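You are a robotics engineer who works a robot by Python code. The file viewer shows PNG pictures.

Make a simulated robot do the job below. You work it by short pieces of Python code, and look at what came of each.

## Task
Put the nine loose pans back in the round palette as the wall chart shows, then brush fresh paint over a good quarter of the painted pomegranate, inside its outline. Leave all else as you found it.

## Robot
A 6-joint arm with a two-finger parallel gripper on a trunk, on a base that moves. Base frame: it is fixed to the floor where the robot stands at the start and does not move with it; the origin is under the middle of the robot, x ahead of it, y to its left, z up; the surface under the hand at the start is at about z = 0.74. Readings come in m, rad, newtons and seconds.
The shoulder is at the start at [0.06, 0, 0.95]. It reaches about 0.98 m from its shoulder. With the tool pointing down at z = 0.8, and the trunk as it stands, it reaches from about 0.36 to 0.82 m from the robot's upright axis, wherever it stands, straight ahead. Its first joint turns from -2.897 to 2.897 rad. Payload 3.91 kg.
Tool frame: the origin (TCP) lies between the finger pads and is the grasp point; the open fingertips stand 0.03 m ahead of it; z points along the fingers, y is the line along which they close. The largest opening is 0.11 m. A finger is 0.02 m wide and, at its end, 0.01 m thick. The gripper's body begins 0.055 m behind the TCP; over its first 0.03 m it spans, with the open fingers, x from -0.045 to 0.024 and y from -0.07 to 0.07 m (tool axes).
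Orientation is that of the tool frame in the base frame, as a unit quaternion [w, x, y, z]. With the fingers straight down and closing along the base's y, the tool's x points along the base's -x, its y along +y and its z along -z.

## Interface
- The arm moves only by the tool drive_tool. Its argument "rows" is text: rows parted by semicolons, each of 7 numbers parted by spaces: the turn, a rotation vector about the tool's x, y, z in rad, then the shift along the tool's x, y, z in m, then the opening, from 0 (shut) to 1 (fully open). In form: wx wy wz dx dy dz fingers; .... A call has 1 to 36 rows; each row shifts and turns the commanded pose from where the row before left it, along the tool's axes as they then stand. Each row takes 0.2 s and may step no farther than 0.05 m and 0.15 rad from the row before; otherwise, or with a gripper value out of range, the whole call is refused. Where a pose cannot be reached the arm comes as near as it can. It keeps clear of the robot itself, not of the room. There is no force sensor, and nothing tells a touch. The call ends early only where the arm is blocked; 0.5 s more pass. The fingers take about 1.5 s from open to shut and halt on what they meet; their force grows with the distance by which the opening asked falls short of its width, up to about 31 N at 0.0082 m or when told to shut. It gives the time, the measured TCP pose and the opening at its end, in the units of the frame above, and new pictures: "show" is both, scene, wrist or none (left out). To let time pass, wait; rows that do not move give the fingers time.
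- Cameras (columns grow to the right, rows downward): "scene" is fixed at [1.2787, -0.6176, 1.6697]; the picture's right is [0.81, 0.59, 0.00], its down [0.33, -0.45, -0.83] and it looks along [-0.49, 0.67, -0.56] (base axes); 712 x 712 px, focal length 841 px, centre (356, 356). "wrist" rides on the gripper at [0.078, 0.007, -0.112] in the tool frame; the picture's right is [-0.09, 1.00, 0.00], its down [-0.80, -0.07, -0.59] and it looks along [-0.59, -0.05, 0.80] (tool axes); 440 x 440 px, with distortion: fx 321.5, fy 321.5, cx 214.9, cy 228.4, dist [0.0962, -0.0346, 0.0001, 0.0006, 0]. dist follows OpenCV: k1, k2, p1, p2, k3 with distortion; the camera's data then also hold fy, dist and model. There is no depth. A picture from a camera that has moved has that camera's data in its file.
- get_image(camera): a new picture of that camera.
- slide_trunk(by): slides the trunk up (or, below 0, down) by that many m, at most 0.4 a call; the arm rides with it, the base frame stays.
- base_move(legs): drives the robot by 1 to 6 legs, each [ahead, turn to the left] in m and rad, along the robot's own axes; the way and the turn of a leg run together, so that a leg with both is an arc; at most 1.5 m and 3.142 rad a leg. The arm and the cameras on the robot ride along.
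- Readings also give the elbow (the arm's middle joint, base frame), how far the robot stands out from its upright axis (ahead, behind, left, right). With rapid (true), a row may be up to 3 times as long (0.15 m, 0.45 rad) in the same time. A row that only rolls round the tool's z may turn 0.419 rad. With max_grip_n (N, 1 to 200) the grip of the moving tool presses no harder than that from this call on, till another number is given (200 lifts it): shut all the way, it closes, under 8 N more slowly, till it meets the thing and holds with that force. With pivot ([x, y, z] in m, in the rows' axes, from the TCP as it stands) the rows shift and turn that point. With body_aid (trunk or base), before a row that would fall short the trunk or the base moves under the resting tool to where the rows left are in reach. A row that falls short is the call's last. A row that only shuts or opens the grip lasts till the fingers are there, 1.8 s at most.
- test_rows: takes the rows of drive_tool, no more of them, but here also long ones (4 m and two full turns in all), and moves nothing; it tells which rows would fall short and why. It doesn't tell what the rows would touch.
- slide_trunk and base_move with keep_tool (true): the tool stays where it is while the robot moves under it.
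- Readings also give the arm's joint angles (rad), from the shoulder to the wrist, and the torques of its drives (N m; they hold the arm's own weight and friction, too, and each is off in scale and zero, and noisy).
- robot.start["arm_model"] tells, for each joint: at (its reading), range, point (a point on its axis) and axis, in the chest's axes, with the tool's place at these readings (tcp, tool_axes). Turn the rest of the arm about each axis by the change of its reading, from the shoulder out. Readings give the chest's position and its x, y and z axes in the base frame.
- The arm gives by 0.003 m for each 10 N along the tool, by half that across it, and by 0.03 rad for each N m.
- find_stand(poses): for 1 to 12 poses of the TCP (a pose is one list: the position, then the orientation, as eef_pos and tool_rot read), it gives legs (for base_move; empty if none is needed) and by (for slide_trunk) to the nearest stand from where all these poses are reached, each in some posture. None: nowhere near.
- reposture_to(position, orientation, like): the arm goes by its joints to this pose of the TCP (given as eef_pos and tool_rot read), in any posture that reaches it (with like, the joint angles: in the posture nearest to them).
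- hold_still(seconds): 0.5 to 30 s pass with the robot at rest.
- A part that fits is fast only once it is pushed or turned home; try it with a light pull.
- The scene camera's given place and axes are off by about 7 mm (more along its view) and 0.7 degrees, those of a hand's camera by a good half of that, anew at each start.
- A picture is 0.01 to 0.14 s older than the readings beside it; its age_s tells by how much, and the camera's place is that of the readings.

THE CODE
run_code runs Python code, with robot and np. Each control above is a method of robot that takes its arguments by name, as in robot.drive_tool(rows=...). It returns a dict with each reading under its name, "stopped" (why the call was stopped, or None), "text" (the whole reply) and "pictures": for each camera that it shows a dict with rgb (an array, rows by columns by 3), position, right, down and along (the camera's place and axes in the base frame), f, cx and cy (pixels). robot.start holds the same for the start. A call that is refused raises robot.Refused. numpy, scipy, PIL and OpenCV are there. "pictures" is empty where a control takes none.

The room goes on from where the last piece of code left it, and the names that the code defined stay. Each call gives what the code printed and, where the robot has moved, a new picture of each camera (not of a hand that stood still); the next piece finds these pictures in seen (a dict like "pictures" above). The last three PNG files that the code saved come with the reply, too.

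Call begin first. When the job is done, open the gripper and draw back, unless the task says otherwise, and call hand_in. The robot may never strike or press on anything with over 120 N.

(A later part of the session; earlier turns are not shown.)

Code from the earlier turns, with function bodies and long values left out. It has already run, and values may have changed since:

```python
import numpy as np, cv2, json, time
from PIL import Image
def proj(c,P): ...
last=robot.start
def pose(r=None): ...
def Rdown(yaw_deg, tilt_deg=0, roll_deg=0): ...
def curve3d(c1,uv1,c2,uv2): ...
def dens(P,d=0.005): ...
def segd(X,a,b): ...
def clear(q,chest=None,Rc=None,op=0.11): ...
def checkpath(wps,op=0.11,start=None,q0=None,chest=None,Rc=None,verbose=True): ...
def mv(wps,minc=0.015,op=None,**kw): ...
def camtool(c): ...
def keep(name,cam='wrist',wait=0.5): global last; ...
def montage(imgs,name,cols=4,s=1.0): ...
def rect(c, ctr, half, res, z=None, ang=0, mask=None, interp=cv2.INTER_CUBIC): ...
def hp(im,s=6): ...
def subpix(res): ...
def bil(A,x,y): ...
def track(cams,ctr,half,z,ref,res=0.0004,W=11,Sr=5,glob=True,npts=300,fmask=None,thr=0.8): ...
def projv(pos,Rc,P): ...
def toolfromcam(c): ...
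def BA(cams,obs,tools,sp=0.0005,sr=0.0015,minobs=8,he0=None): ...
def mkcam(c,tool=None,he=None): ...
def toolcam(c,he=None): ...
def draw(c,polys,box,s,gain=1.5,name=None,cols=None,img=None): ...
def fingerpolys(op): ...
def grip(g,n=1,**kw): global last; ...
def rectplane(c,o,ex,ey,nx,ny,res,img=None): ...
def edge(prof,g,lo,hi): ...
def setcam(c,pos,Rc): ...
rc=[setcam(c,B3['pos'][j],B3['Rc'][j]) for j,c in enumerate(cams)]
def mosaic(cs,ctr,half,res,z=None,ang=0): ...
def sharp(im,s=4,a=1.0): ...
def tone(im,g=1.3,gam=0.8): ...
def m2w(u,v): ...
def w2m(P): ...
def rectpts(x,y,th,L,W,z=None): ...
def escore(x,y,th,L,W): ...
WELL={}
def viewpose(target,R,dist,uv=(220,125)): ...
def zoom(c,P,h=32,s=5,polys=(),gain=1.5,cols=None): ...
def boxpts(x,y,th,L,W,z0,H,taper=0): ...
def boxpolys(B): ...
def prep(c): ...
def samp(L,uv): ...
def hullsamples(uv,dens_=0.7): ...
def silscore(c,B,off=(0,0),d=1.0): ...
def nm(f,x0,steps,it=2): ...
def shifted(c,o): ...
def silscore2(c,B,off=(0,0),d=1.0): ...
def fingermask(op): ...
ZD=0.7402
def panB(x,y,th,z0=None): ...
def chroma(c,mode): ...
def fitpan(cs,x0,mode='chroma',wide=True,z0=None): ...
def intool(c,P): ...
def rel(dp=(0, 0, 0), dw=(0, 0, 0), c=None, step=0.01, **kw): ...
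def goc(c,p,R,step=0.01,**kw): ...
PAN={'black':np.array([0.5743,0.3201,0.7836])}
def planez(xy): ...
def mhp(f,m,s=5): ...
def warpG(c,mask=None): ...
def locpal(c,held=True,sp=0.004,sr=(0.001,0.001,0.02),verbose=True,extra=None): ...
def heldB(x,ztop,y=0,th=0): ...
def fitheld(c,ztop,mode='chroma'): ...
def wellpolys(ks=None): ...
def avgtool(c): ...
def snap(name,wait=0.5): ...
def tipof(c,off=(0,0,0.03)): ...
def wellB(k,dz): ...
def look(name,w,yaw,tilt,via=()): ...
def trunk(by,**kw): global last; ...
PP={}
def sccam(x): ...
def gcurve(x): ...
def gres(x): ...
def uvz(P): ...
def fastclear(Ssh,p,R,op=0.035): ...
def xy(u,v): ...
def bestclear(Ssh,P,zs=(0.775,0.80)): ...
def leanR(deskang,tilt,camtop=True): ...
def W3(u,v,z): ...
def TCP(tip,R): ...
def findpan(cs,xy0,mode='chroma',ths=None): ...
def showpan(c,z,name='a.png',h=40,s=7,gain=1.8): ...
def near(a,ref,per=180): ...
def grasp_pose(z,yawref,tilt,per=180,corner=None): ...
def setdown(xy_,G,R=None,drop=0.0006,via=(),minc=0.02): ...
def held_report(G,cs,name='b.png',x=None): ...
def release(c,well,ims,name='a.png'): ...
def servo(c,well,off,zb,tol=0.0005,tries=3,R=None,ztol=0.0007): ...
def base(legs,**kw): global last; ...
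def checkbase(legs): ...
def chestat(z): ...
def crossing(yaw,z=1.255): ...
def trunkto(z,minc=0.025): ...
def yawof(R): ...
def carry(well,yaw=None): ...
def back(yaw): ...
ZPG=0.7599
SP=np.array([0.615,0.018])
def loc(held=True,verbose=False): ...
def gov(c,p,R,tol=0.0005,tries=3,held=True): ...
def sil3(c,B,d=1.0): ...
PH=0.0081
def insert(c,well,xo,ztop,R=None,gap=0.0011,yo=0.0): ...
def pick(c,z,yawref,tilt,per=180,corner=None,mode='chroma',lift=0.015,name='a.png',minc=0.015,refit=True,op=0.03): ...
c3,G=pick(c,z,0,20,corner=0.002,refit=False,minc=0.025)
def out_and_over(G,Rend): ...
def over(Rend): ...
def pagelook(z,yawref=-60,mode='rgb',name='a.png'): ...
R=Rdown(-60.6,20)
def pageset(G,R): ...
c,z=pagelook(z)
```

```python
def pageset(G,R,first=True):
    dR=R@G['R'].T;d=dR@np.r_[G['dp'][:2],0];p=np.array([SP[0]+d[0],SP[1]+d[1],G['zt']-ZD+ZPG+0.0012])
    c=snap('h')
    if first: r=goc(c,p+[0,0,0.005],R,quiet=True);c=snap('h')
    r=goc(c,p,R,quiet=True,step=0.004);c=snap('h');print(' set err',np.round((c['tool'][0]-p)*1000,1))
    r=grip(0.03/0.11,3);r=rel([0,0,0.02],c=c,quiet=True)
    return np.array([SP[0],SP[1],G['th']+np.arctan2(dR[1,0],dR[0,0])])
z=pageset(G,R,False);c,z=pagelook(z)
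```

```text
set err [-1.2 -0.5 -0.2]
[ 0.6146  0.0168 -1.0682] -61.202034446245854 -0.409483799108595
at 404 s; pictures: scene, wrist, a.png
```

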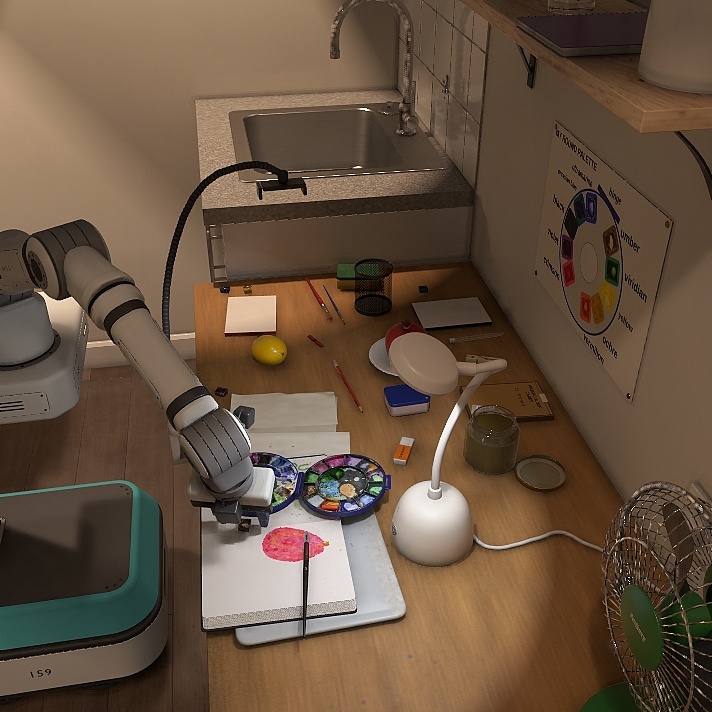

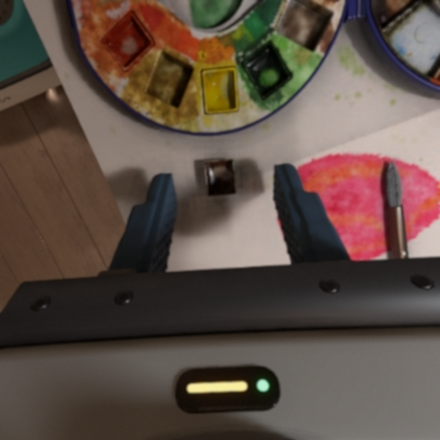

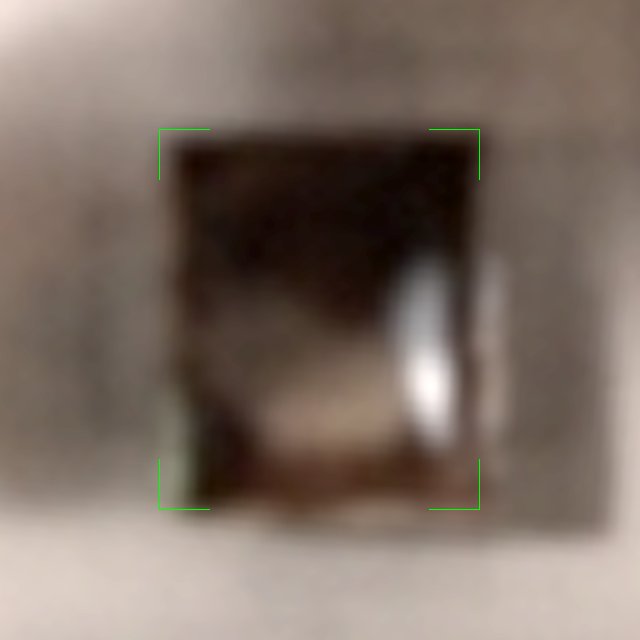

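```python
def pagegrasp(z,yawref=-60,lat=0.0):
    Rg=Rdown(near(np.degrees(z[2]),yawref));zc=np.array([z[0],z[1],ZPG])+lat*Rg[:,1]
    r=mv(([zc[0],zc[1],0.808],Rg),g=0.028/0.11,astep=0.12,quiet=True)
    c=loc(False);c=gov(c,[zc[0],zc[1],ZPG+0.0345],Rg,0.0007,2)
    r=grip(0.0,3,max_grip_n=10);c2=loc();o=intool(c2,zc);print('open',last['opening'],'pan bottom centre in tool',o*1000)
    r=rel([0,0,0.02],c=c2,quiet=True,step=0.005);c3=loc()
    G=dict(zt=o[2]+ZD);ztop=held_report(G,[c2,c3],x=o[0]);return c3,o[0],ztop
c3,xo,ztop=pagegrasp(z,lat=-0.0005)
```

```text
gov err [0.7  0.09 0.43] d [-0.3 -0.2 -1. ] ncc 0.94 tq -33.6
open 0.0163 pan bottom centre in tool [ 0.2135 -0.4859 34.9605]
ztop 0.0269 rgb [(np.float64(3.5), np.float32(0.12)), (np.float64(0.3), np.float32(0.47))] chroma [(np.float64(0.8), np.float32(0.21)), (np.float64(1.1), np.float32(0.41))]
ztop 0.0269 rgb [(np.float64(0.7), np.float32(0.17)), (np.float64(0.3), np.float32(0.53))] chroma [(np.float64(0.2), np.float32(0.17)), (np.float64(1.2), np.float32(0.44))]
at 412 s; pictures: scene, wrist, b.png
```

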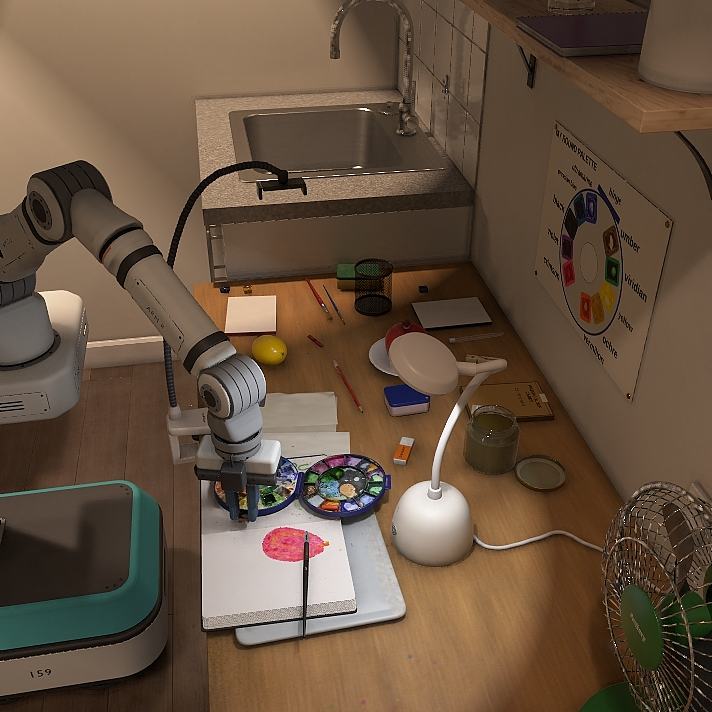

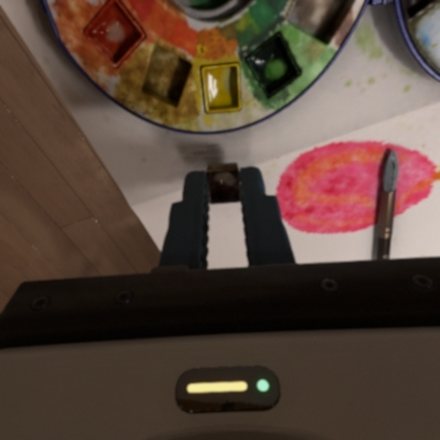

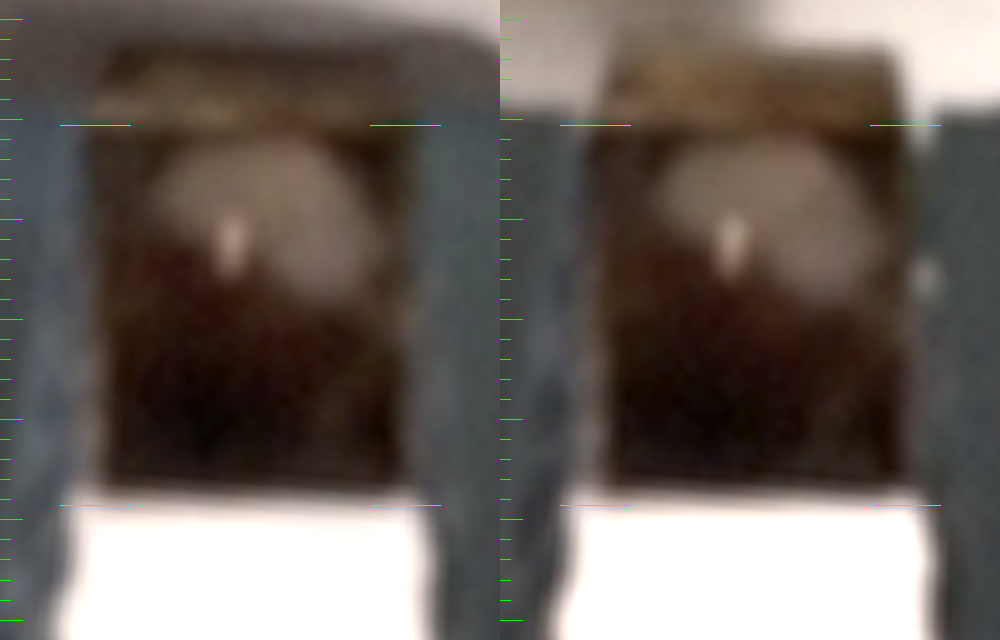

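```python
hc=np.r_[m2w(290,100),0];ha=np.radians(29.5);ax_=np.array([np.cos(ha),np.sin(ha),0]);ay_=np.array([-np.sin(ha),np.cos(ha),0])
ss=np.arange(-0.012,0.012,0.0001);zs=np.arange(0.767,0.781,0.0001);ts=np.linspace(-0.015,0.015,15)
stack=[]
for c_ in rc[:16]:
    P_=(hc+ss[None,:,None,None]*ax_+ts[None,None,:,None]*ay_+zs[:,None,None,None]*np.array([0,0,1.])).reshape(-1,3);uv=proj(c_,P_)
    if uv.min()<2 or uv.max()>437: continue
    v=samp(c_['rgb'].astype(np.float32),uv).reshape(len(zs),len(ss),len(ts),3).mean(2);stack.append(np.log(v+10)-np.log(v+10).mean((0,1,2)))
stack=np.array(stack);print(len(stack));sd=stack.std(0).mean(2)[::-1];mean=np.exp(stack.mean(0))[::-1]
A=np.clip(mean*110,0,255).astype(np.uint8);B=np.repeat(np.clip(sd*600,0,255).astype(np.uint8)[...,None],3,2)
A=cv2.resize(A,None,fx=4,fy=4);B=cv2.resize(B,None,fx=4,fy=4)
for zz in np.arange(0.768,0.781,0.001):
    v=int((zs[-1]-zz)/0.0001*4)
    for I in (A,B): cv2.putText(I,'%.0f'%(zz*1000),(0,v+4),0,0.45,(0,255,0))
montage([A,B],'a.png',1)
for k in ('umber','ultramarine'):
    w_=WELL[k];R=Rdown(w_[2]);print(k,[round(float((np.array([w_[0],w_[1],0])+R@np.array([sx*0.01,sy*0.0215,0])-hc)@ax_)*1000,1) for sx in(-1,1) for sy in (-1,1)])
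```

```text
14
umber [-23.8, -1.7, -41.0, -18.9]
ultramarine [-3.0, -27.1, -19.5, -43.7]
at 412 s; pictures: a.png
```

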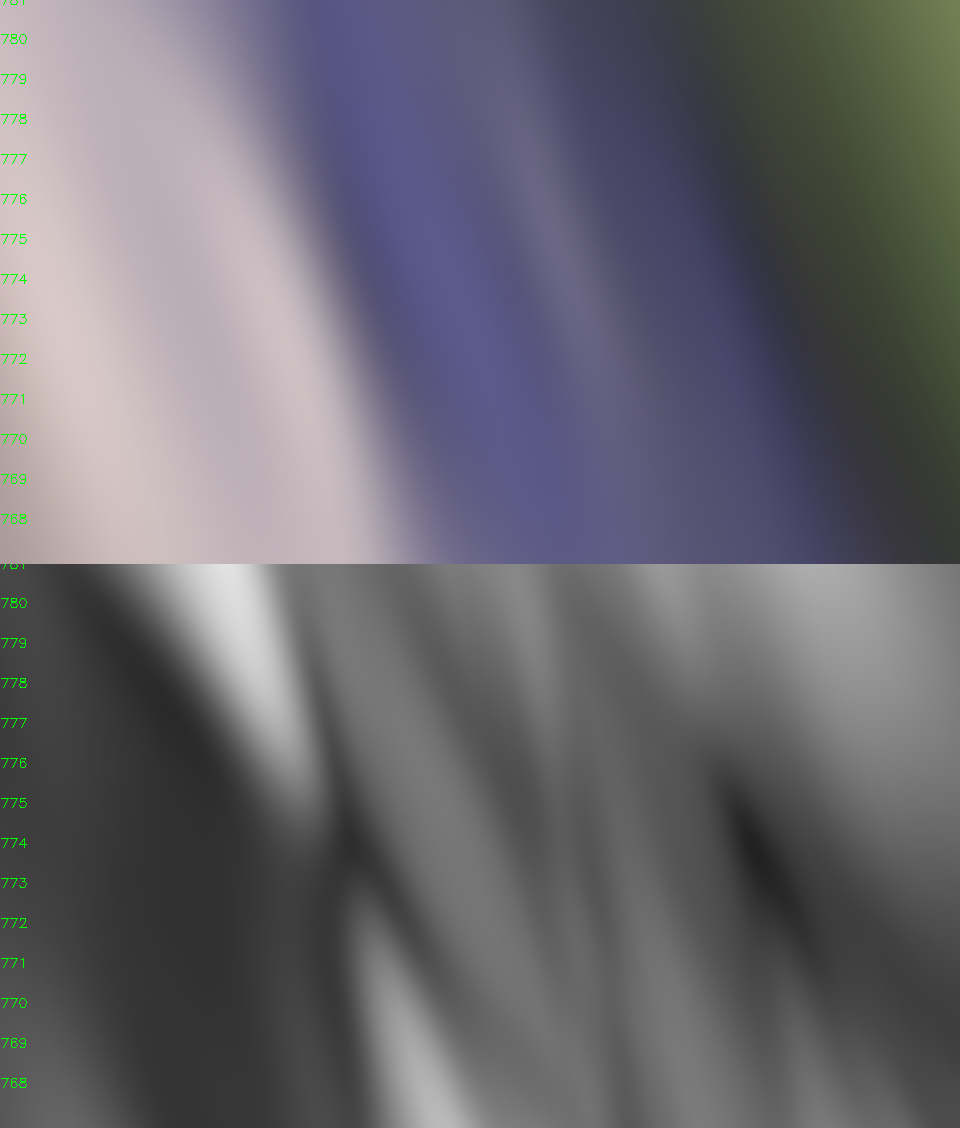

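```python
def towell(well,c,yaw=None):
    w_=WELL[well];R=Rdown(w_[2] if yaw is None else yaw);p,R0=pose();y0=near(yawof(R0),20,360);y1=w_[2] if yaw is None else yaw
    r=mv([([p[0],p[1],0.825],R0),([(p[0]+w_[0])/2,(p[1]+w_[1])/2,0.825],Rdown((y0+y1)/2)),([w_[0],w_[1],0.82],R)],op=0.02,astep=0.12,minc=0.03);return loc(verbose=True)
c=towell('umber',c3)
c,ims,sh=insert(c,'umber',0.00035,ztop,gap=0.0023)
if abs(sh[1])<1.0: c=release(c,'umber',ims)
else: montage(ims,'a.png',2)
```

```text
check: clearance (0.0962, 'upper', 'goose') ik err 0.0000 q_end [ 0.8   0.85  0.    1.27 -0.    1.02  0.03]
t=414.2 pos [0.6209 0.1002 0.82  ] open 0.0163 stopped None q [0.803, 0.85, 0.0, 1.265, 0.0, 1.026, 0.031] chestz 0.9498
   err mm [1.3959 1.0751 0.    ] rot [-0.     -0.      0.0018]
  loc d mm [ 0.2   0.66 -0.29] mrad [0.5 0.1 2.4] ncc 0.92 n 21052 sd [0.02 0.02 0.04] tcp [620.21 100.32 820.02]
  zb 4.0 err mm [-0.03  0.72 -0.22] rot [-1.1 -1.  -1.2] ncc 0.88 d [ 0.9  0.5 -0.1] tq -32.87 -6.83
  zb 1.4 err mm [-0.23 -0.62  0.11] rot [-0.8 -1.  -1.2] ncc 0.89 d [ 0.3  0.7 -0.4] tq -33.09 -6.62
  zb 1.4 err mm [ 0.1   0.88 -0.12] rot [-0.9 -0.7 -1.2] ncc 0.89 d [-0.   1.3 -0.8] tq -32.56 -7.15
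  zb 1.4 err mm [-0.61  0.33 -0.37] rot [-0.9 -1.9 -1.1] ncc 0.90 d [ 0.1  0.5 -1.5] tq -32.99 -7.06
  zb 1.4 err mm [ 0.1  -0.41  0.35] rot [-0.1 -1.  -1. ] ncc 0.89 d [ 0.6 -0.1 -0.4] tq -33.1 -6.22
  zb -1.3 err mm [ 0.41 -0.2  -0.2 ] rot [ 0.  -0.  -0.9] ncc 0.90 d [ 0.6  0.1 -1.2] tq -33.24 -6.42
  zb -2.7 err mm [-0.12  0.57 -0.06] rot [ 0.1 -0.1 -0.9] ncc 0.90 d [ 0.1 -0.3 -0.9] tq -32.83 -6.2
  shift in grip px 0.0 0.0 (1.00) open 0.0163
  loc d mm [-0.16  0.93  0.14] mrad [ 0.  -0.1  3.3] ncc 0.90 n 22910 sd [0.02 0.02 0.04] tcp [619.73  98.52 816.98]
at 425 s; pictures: scene, wrist, a.png
```

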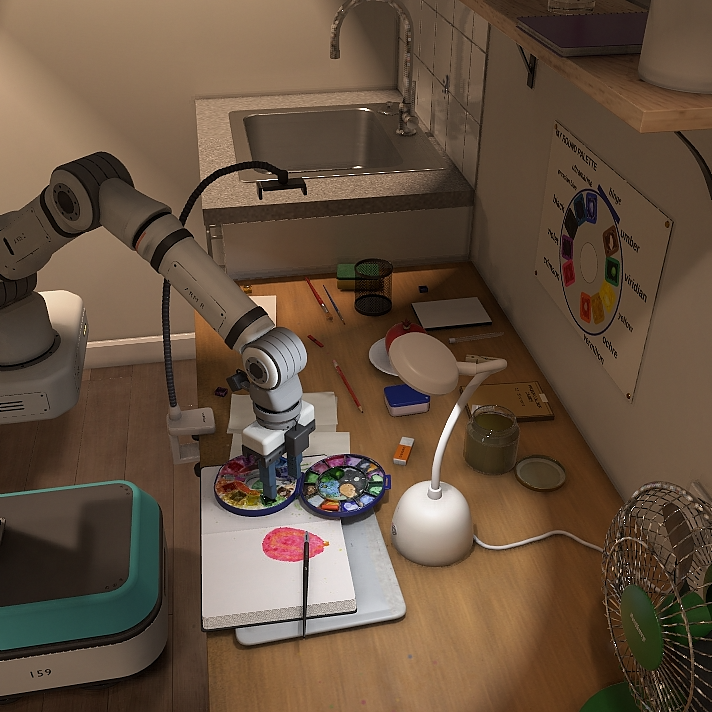

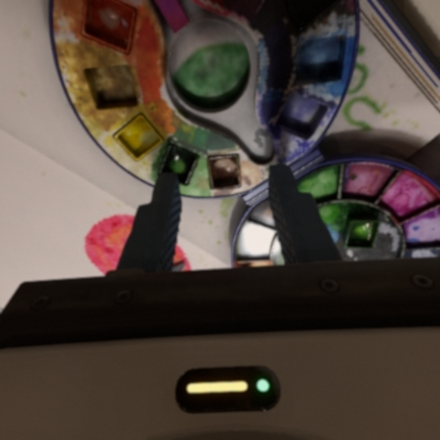

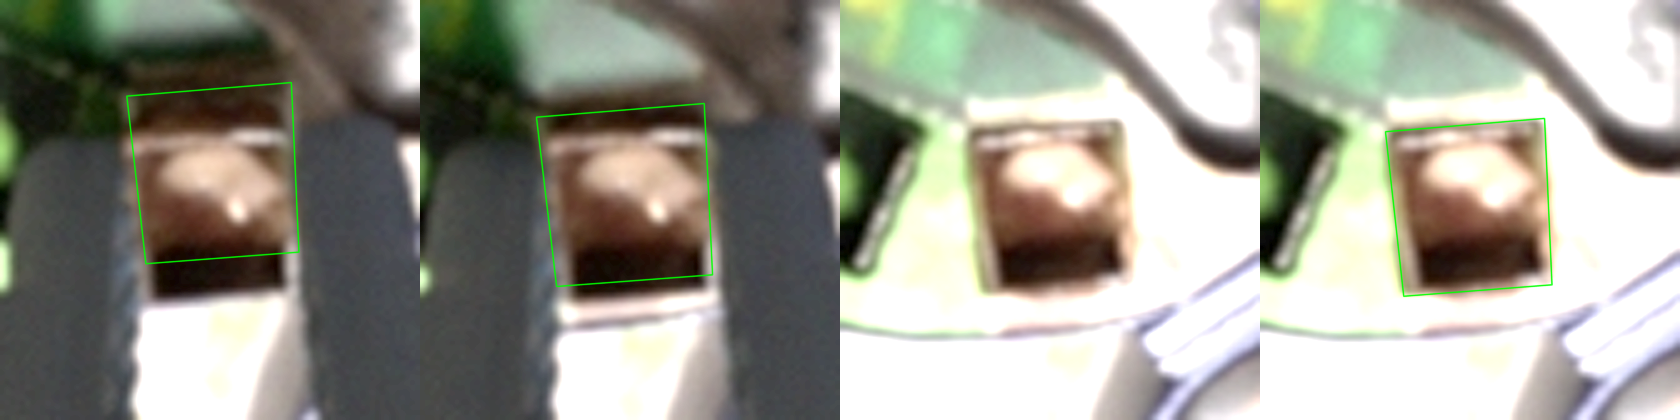

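```python
back(-74)
r=mv((W3(-0.19,0.43,1.13),Rdown(-74)),minc=0.04,op=0.03,step=0.035)
trunkto(0.68)
z=np.array([0.3323,0.2618,np.radians(16.5)]);p,R=grasp_pose(z,-74,20,90)
r=mv([(TCP(W3(-0.12,0.41,0.80),R),R),(p+[0,0,0.02],R)],minc=0.025,op=0.032,g=0.032/0.11)
c=snap('hv');print(clear(last['joint angles'],op=0.032))
z=findpan([c],z,'chroma',ths=[z[2]]);showpan(c,z)
```

```text
check: clearance (0.0576, 'f1', 'goose') ik err 0.0000 q_end [-0.23  0.11  0.    2.1  -0.    0.94  2.33]
t=432.2 pos [0.1593 0.4398 0.9524] open 0.0301 stopped None q [-0.23, 0.093, 0.0, 2.103, 0.003, 0.941, 2.327] chestz 0.9498
   err mm [-1.156 -1.968  2.4  ] rot [ 0.0044 -0.0008  0.0017]
check: clearance (0.1275, 'body', 'goose') ik err 0.0000 q_end [-0.23 -0.02  0.    1.74 -0.    1.43  2.33]
t=433.8 pos [0.1597 0.4432 1.1305] open 0.0301 stopped None q [-0.236, -0.023, 0.0, 1.735, -0.002, 1.431, 2.334] chestz 0.9498
   err mm [-0.756  1.432  0.5  ] rot [-0.      0.      0.0001]
trunk check (0.1291, 'body', 'goose') tcp z -> 0.8607000000000002
t=437.6 pos [0.1608 0.4426 0.8612] open 0.0301 stopped None q [-0.236, -0.021, 0.0, 1.737, -0.002, 1.428, 2.334] chestz 0.6823
check: clearance (0.0395, 'f1', 'lemon') ik err 0.0000 q_end [ 0.21  0.07  0.    1.85 -0.34  1.34  1.98]
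t=440.3 pos [0.3305 0.2674 0.7938] open 0.0319 stopped None q [0.213, 0.07, 0.0, 1.854, -0.337, 1.344, 1.974] chestz 0.6822
   err mm [ 0.3408 -1.6271 -0.511 ] rot [-0.0009  0.0059 -0.0008]
(0.0435, 'f1', 'clamp')
fit [0.3322 0.261 ] th 14.5 score -0.585 []
at 441 s; pictures: scene, wrist, a.png
```

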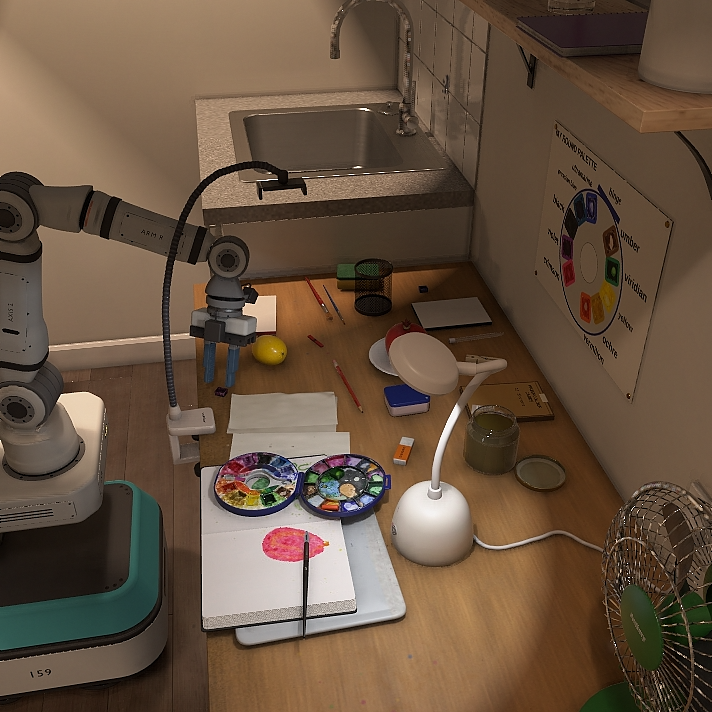

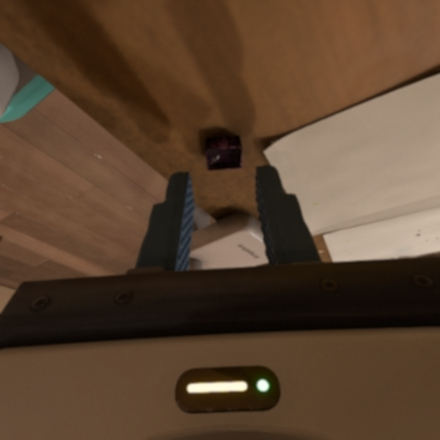

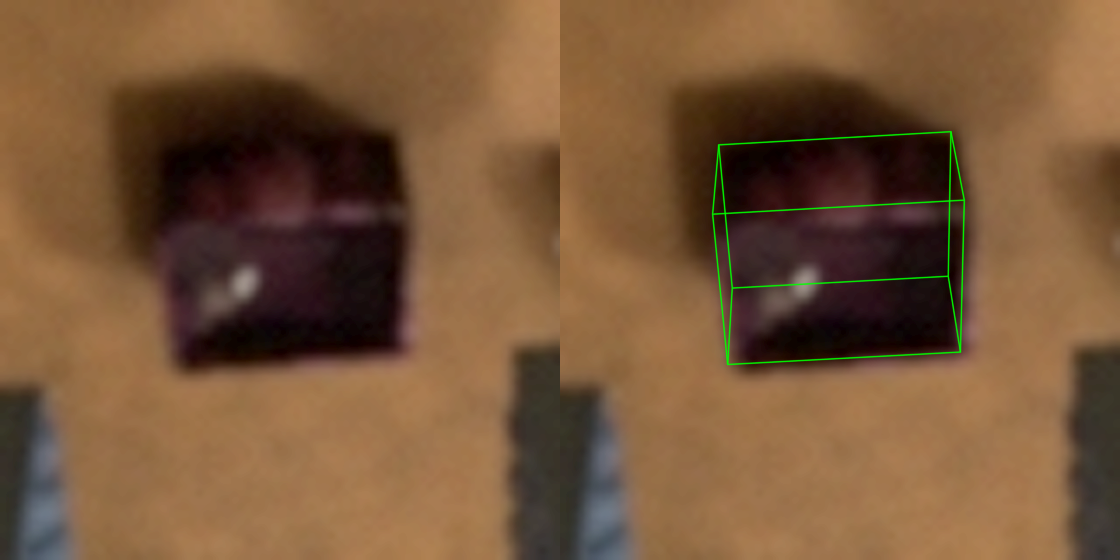

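```python
z[2]=np.radians(15.5)
c3,G=pick(c,z,-74,20,per=90,corner=0.002,minc=0.025,op=0.031)
```

```text
check: clearance (0.0385, 'f1', 'clamp') ik err 0.0000 q_end [ 0.21  0.07  0.    1.86 -0.34  1.34  2.  ]
 hover err [-1.1 -0.5 11.7] [0.3316 0.2615 0.2398]
 low err [ 1.5  0.6 -0.2]
 opening 0.019 grasp tcp z 0.7735
at 447 s; pictures: scene, wrist, a.png
```

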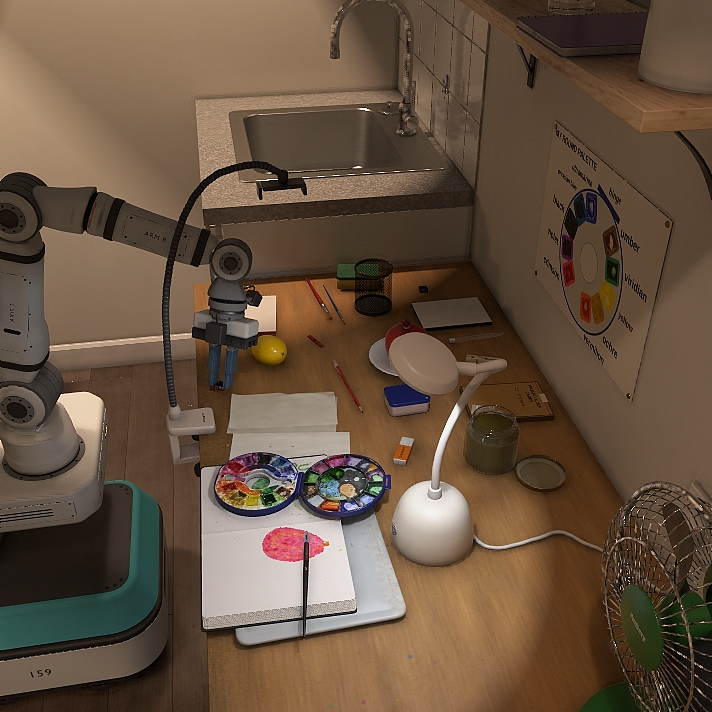

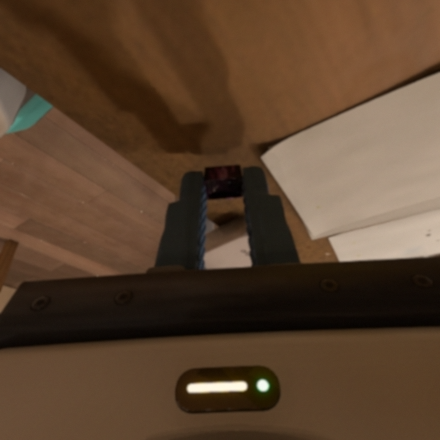

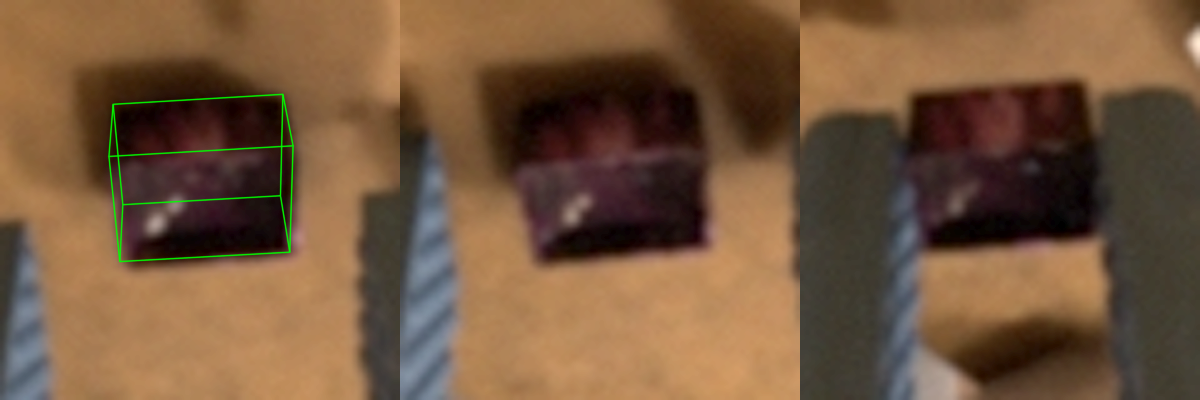

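```python
SP0=SP.copy();SP=SP0+0.009*np.array([np.cos(np.radians(-60.6)),np.sin(np.radians(-60.6))])
R=Rdown(29.4,20);out_and_over(G,R);z=pageset(G,R);c,z=pagelook(z);SP=SP0
```

```text
check: clearance (0.0402, 'f1', 'lemon') ik err 0.0000 q_end [-0.23 -0.02  0.    1.69 -0.    1.47  2.37]
t=450.0 pos [0.1593 0.443  0.8812] open 0.019 stopped None q [-0.241, -0.019, 0.0, 1.684, -0.003, 1.478, 2.377] chestz 0.6822
   err mm [-1.156  1.232  1.2  ] rot [-0.0028 -0.0003  0.0022]
trunk check (0.1301, 'body', 'goose') tcp z -> 1.149
t=453.5 pos [0.1593 0.4434 1.147 ] open 0.019 stopped None q [-0.239, -0.019, 0.0, 1.681, -0.003, 1.482, 2.375] chestz 0.9471
check: clearance (0.0608, 'f1', 'goose') ik err 0.0000 q_end [ 1.01  0.73  0.    1.49  0.36  0.69 -0.96]
t=460.7 pos [0.6196 0.0125 0.8364] open 0.019 stopped None q [1.005, 0.723, 0.0, 1.494, 0.363, 0.684, -0.965] chestz 0.9467
   err mm [0.1819 2.3409 1.4   ] rot [-0.0023 -0.0009  0.002 ]
 set err [-0.7  1.5 -0.1]
[0.6201 0.0113 2.0838] 119.3931862554475 -0.42804923490998364
at 470 s; pictures: scene, wrist, a.png
```

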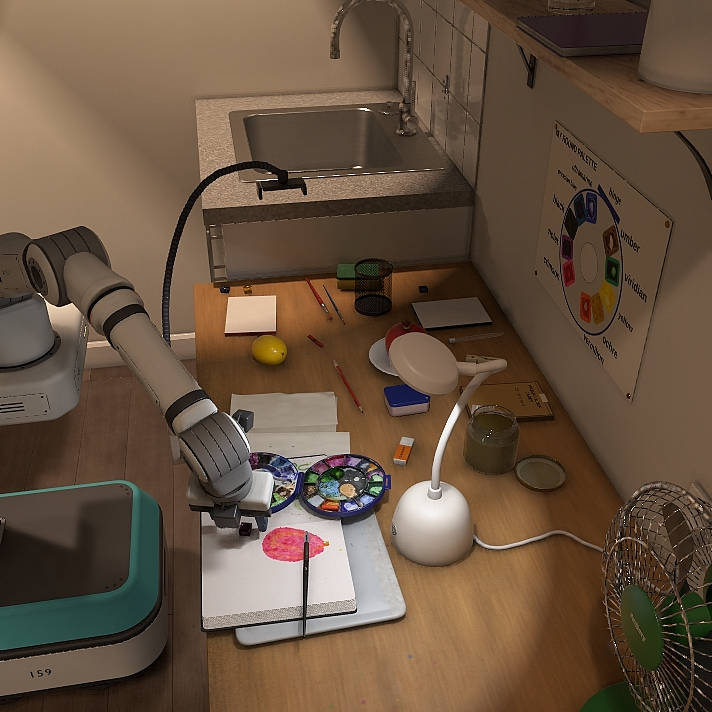

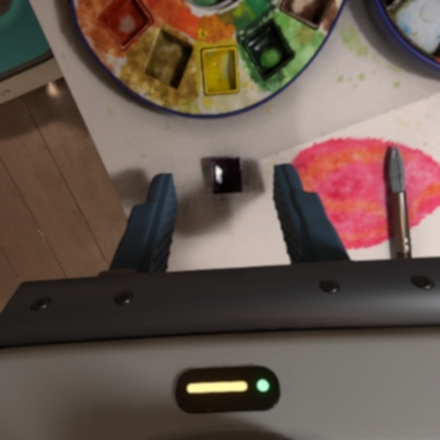

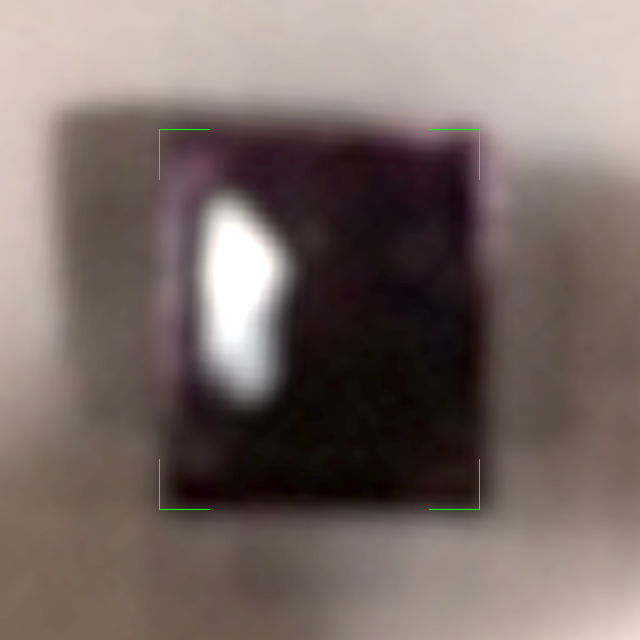

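```python
c3,xo,ztop=pagegrasp(z,lat=0.0003)
c=towell('violet',c3);print(fitheld(c,ztop,'rgb'))
```

```text
gov err [0.67 0.35 0.15] d [ 0.7 -0.4 -0.5] ncc 0.94 tq -33.48
open 0.0164 pan bottom centre in tool [ 0.0539 -1.3459 34.4045]
ztop 0.0263 rgb [(np.float64(2.6), np.float32(0.16)), (np.float64(-0.4), np.float32(0.48))] chroma [(np.float64(-4.5), np.float32(0.24)), (np.float64(0.6), np.float32(0.72))]
ztop 0.0263 rgb [(np.float64(0.1), np.float32(0.2)), (np.float64(-0.4), np.float32(0.57))] chroma [(np.float64(-4.5), np.float32(0.21)), (np.float64(0.7), np.float32(0.75))]
check: clearance (0.102, 'elbow', 'goose') ik err 0.0000 q_end [ 0.76  0.64  0.    1.67 -0.    0.83 -2.57]
t=484.0 pos [0.5263 0.1225 0.8205] open 0.0164 stopped None q [0.759, 0.639, 0.0, 1.663, -0.003, 0.841, -2.566] chestz 0.9467
   err mm [-1.1687 -0.6296  0.5   ] rot [-0.0033  0.003   0.0017]
  loc d mm [ 0.21  0.27 -0.13] mrad [-0.4  0.8  1.9] ncc 0.95 n 21142 sd [0.02 0.02 0.04] tcp [527.59 123.64 820.07]
[(np.float64(-4.4), np.float32(0.17)), (np.float64(-0.5), np.float32(0.29))]
at 485 s; pictures: scene, wrist, b.png
```

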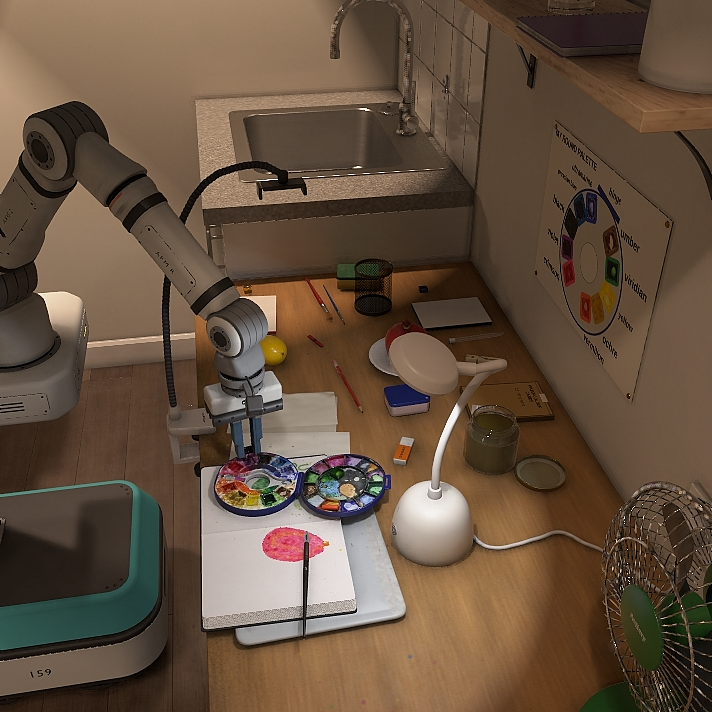

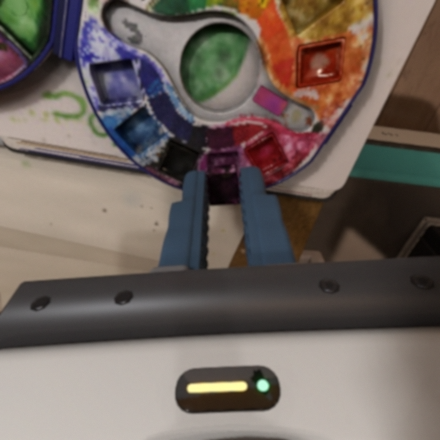

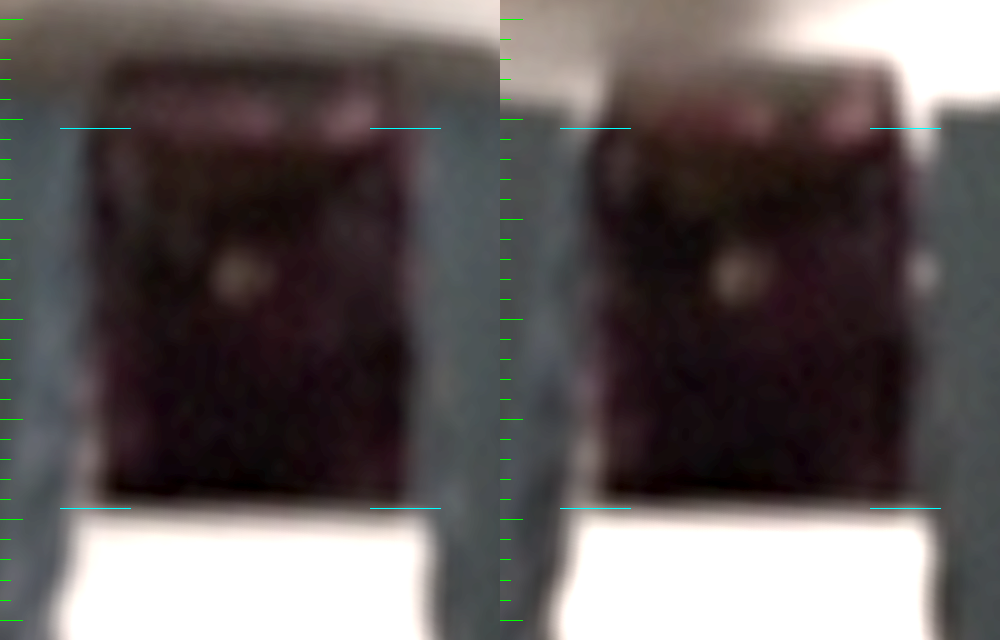

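```python
c,ims,sh=insert(c,'violet',-0.00015,ztop,gap=0.0014)
if abs(sh[1])<1.0: c=release(c,'violet',ims)
else: montage(ims,'a.png',2)
```

```text
zb 4.0 err mm [-0.94  0.16 -0.02] rot [-2.2  3.1  0.2] ncc 0.95 d [ 0.2 -0.  -0.3] tq -28.2 -5.63
  zb 1.4 err mm [ 0.67 -0.06  0.29] rot [-1.7  3.6  0.2] ncc 0.95 d [ 0.6 -0.1 -0.4] tq -28.49 -6.12
  zb 1.4 err mm [-0.48  0.22 -0.12] rot [-1.7  3.9  0.2] ncc 0.95 d [-0.5  0.2 -1.1] tq -28.65 -6.36
  zb 1.4 err mm [-0.49  0.22 -0.1 ] rot [-1.7  3.9  0.2] ncc 0.95 d [-0.4  0.2 -1.1] tq -28.23 -5.73
  zb 1.4 err mm [ 0.19 -0.56 -0.38] rot [-2.1  3.6  0.3] ncc 0.95 d [ 0.1 -0.  -0.5] tq -28.26 -6.06
  zb 1.4 err mm [-0.31  0.31  0.41] rot [-1.6  3.8  0.2] ncc 0.95 d [ 0.7  0.  -0.6] tq -28.15 -6.01
  zb -1.3 err mm [-0.14  0.29 -0.19] rot [-1.7  3.7  0.2] ncc 0.95 d [-0.2  0.4 -0.1] tq -28.68 -6.08
  zb -3.0 err mm [ 0.01  0.35 -0.12] rot [-1.5  3.8  0.2] ncc 0.95 d [-1.1  0.7 -0.8] tq -28.18 -5.77
  shift in grip px 0.0 0.1 (0.97) open 0.0164
  loc d mm [ 0.13  0.03 -0.57] mrad [-0.   1.   0.9] ncc 0.95 n 23870 sd [0.01 0.01 0.03] tcp [529.   122.1  815.98]
at 497 s; pictures: scene, wrist, a.png
```

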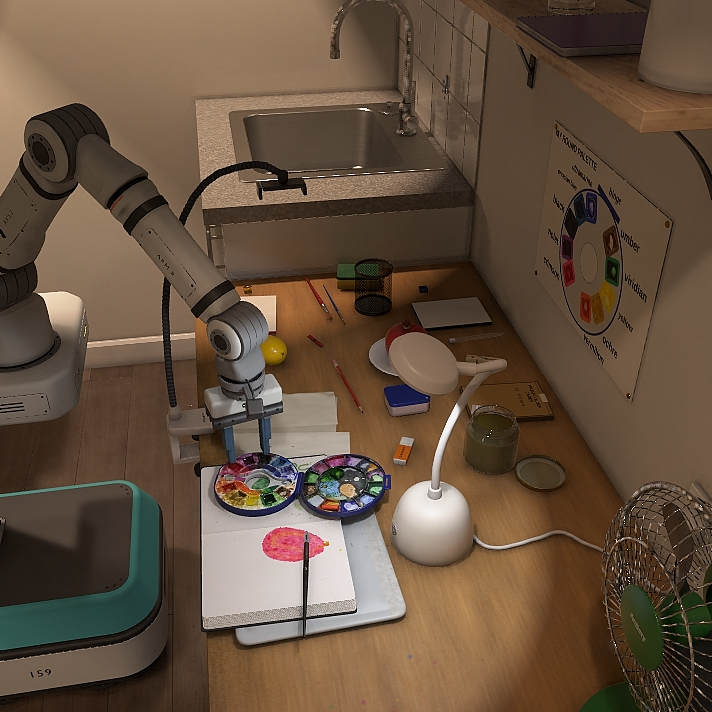

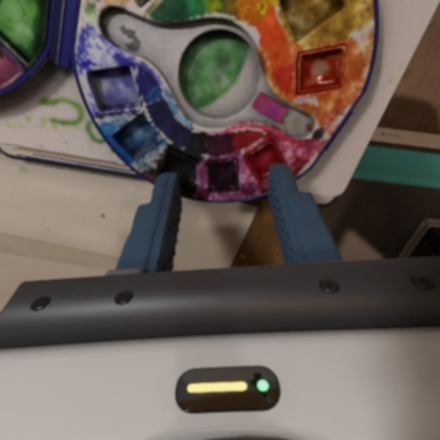

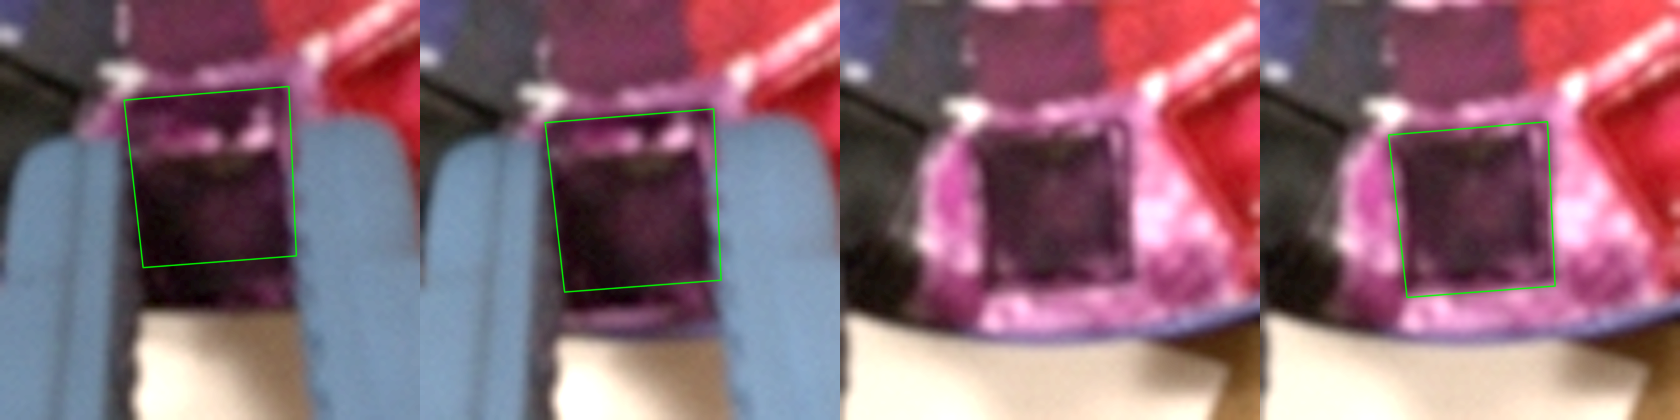

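```python
back(136)
R=Rdown(136,5)
r=mv((W3(-0.25,0.47,0.90),R),minc=0.04,op=0.05,g=0.06/0.11);ca=snap('o0')
R=Rdown(136,0)
r=mv((W3(-0.29,0.47,0.82),R),minc=0.03,op=0.06);c=snap('o1')
for k in ('ochre','blue1'): PAN[k]=findpan([c],PP[k],'rgb')
montage([zoom(c,[*PAN[k][:2],0.748],30,7,pp,1.3) for k in ('ochre','blue1') for pp in ((),boxpolys(panB(*PAN[k])))],'a.png',4)
edges=[dens([W3(-0.405,0.42,zz),W3(-0.405,1.0,zz)],0.02) for zz in (0.87,0.909)]
draw(ca,[e[(proj(ca,e)>0).all(1)&(proj(ca,e)<440).all(1)] for e in edges if ((proj(ca,e)>0).all(1)&(proj(ca,e)<440).all(1)).sum()>1],(0,0,440,280),2.5,1.3,'b.png')
```

```text
check: clearance (0.0576, 'f2', 'goose') ik err 0.0000 q_end [-0.24  0.1   0.    2.1  -0.    0.95 -1.33]
t=504.0 pos [0.1578 0.4398 0.9492] open 0.0297 stopped None q [-0.239, 0.093, 0.0, 2.105, -0.005, 0.939, -1.325] chestz 0.9467
   err mm [-2.656 -1.968 -0.8  ] rot [ 0.0033 -0.0078  0.0036]
check: clearance (0.1237, 'cam', 'goose') ik err 0.0000 q_end [-0.31  0.28  0.    2.01  0.11  0.82 -1.33]
t=505.4 pos [0.1441 0.512  0.8994] open 0.0595 stopped None q [-0.304, 0.283, 0.0, 2.009, 0.117, 0.833, -1.34] chestz 0.9467
   err mm [-0.74  -0.152 -0.6  ] rot [-0.0031  0.0045  0.0031]
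check: clearance (0.058, 'body', 'counter') ik err 0.0000 q_end [-0.42  0.45  0.    2.01 -0.    0.68 -1.14]
t=507.1 pos [0.1161 0.5401 0.821 ] open 0.0595 stopped None q [-0.421, 0.45, 0.0, 2.009, -0.002, 0.679, -1.14] chestz 0.9467
   err mm [0.124 0.268 1.   ] rot [ 0.0019 -0.0007 -0.0027]
fit [0.1158 0.5764] th 143.1 score -0.411 [(143, -0.374), (143, -0.374), (143, -0.374)]
fit [0.0733 0.5498] th 28.2 score -0.449 [(28, -0.449), (28, -0.449), (28, -0.449)]
at 508 s; pictures: scene, wrist, a.png, b.png
```

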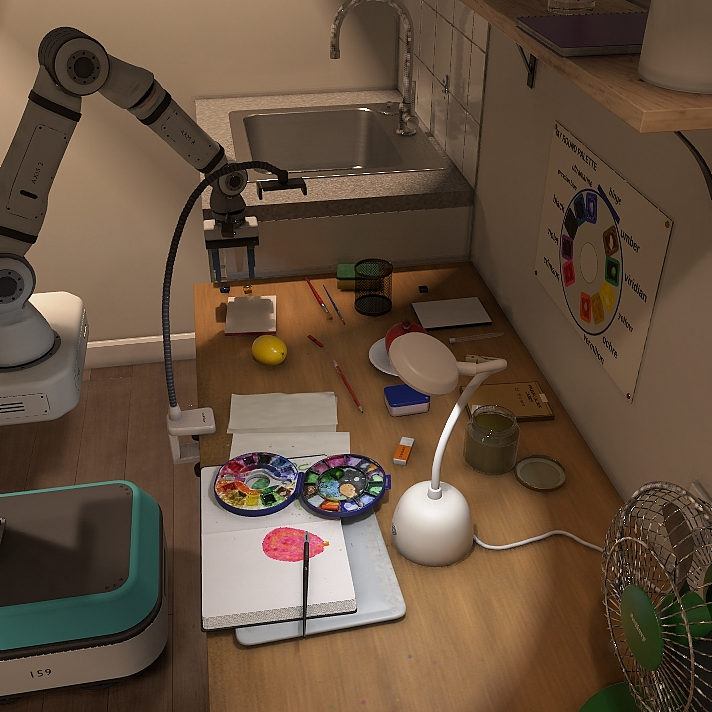

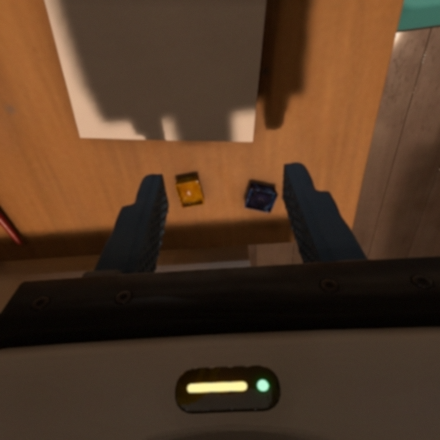

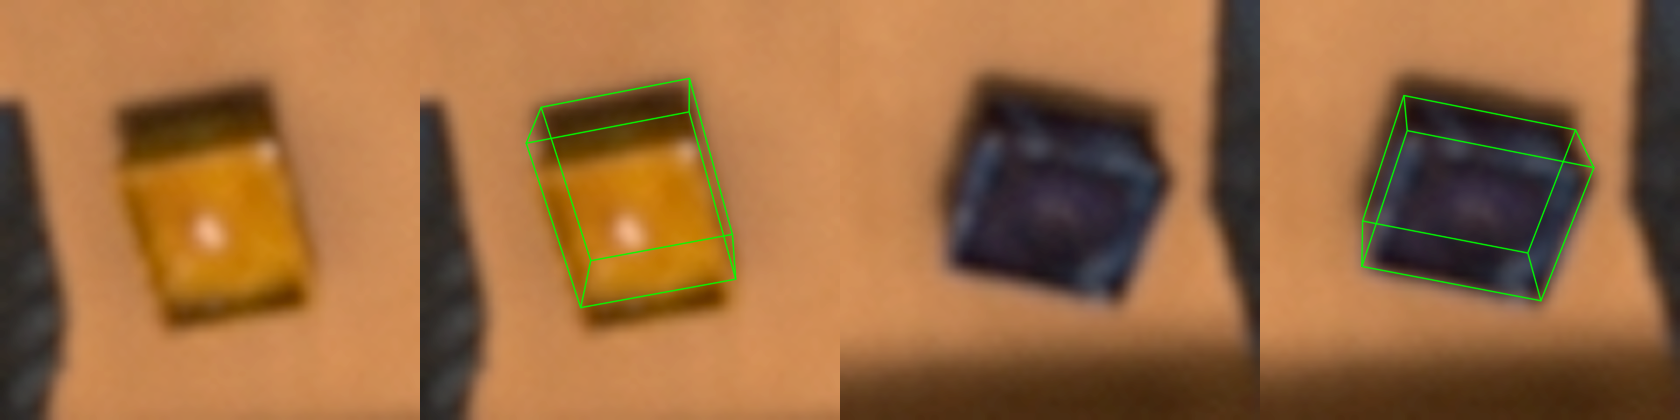

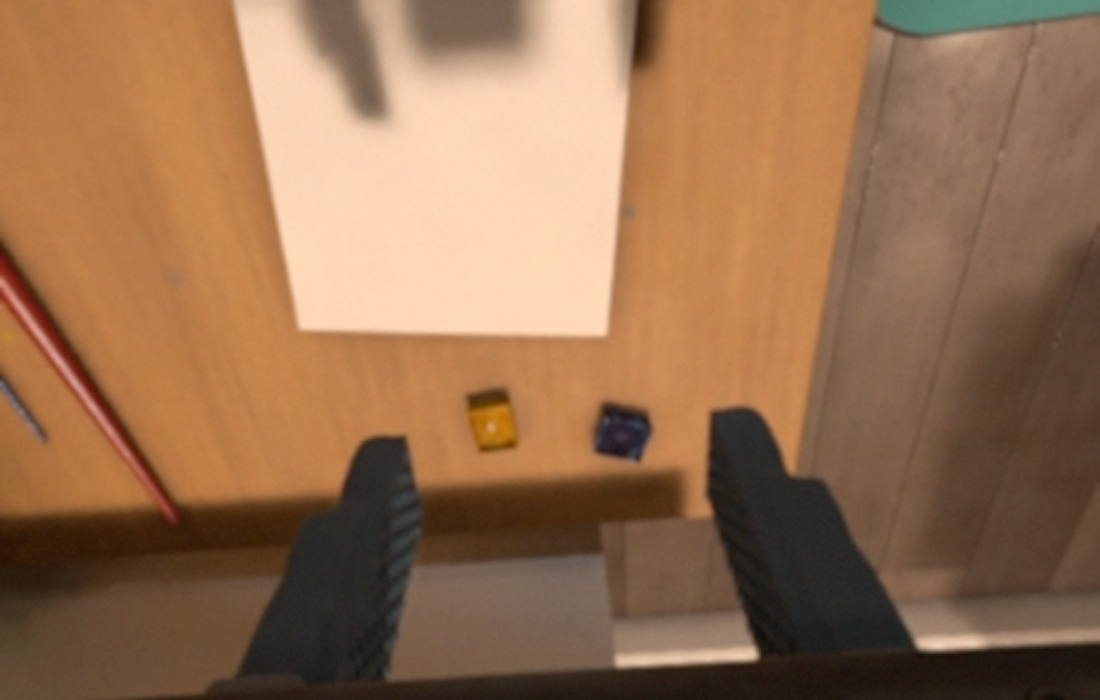

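```python
def topview(c,z,name='b.png',zt=None,gain=1.4):
    im=tone(rect(c,np.array([z[0],z[1],ZD+PH if zt is None else zt]),0.016,0.00005,None,np.degrees(z[2])),gain).copy()
    for sx in (-1,1):
        for sy in (-1,1):
            u,v_=int(319.5+sx*160),int(319.5+sy*190);cv2.line(im,(u,v_),(u-sx*50,v_),(0,255,0),1);cv2.line(im,(u,v_),(u,v_-sy*50),(0,255,0),1)
    Image.fromarray(im).save(name)
z=PAN['ochre'].copy();z[2]=np.radians(143);z[:2]+=0.002*np.array([np.cos(z[2]),np.sin(z[2])]);topview(c,z)
p,R=grasp_pose(z,140,12)
r=mv((p+[0,0,0.025],R),minc=0.03,op=0.03,g=0.03/0.11);c=snap('h')
c3,G=pick(c,z,140,12,corner=0.0025,refit=False,minc=0.025)
```

```text
check: clearance (0.0503, 'body', 'counter') ik err 0.0000 q_end [-0.36  0.54  0.    1.95  0.35  0.63 -1.61]
t=509.0 pos [0.1193 0.5751 0.7997] open 0.0416 stopped None q [-0.358, 0.536, 0.0, 1.951, 0.344, 0.628, -1.606] chestz 0.9467
   err mm [0.5507 0.924  0.5765] rot [ 0.0029 -0.0033  0.0005]
check: clearance (0.0493, 'body', 'counter') ik err 0.0000 q_end [-0.36  0.56  0.    1.96  0.36  0.61 -1.62]
 hover err [ 0.5 -1.  11.2] [0.1142 0.5776 2.4958]
 low err [-0.4  1.4 -0.3]
 opening 0.0161 grasp tcp z 0.7740
at 516 s; pictures: scene, wrist, b.png, a.png
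```

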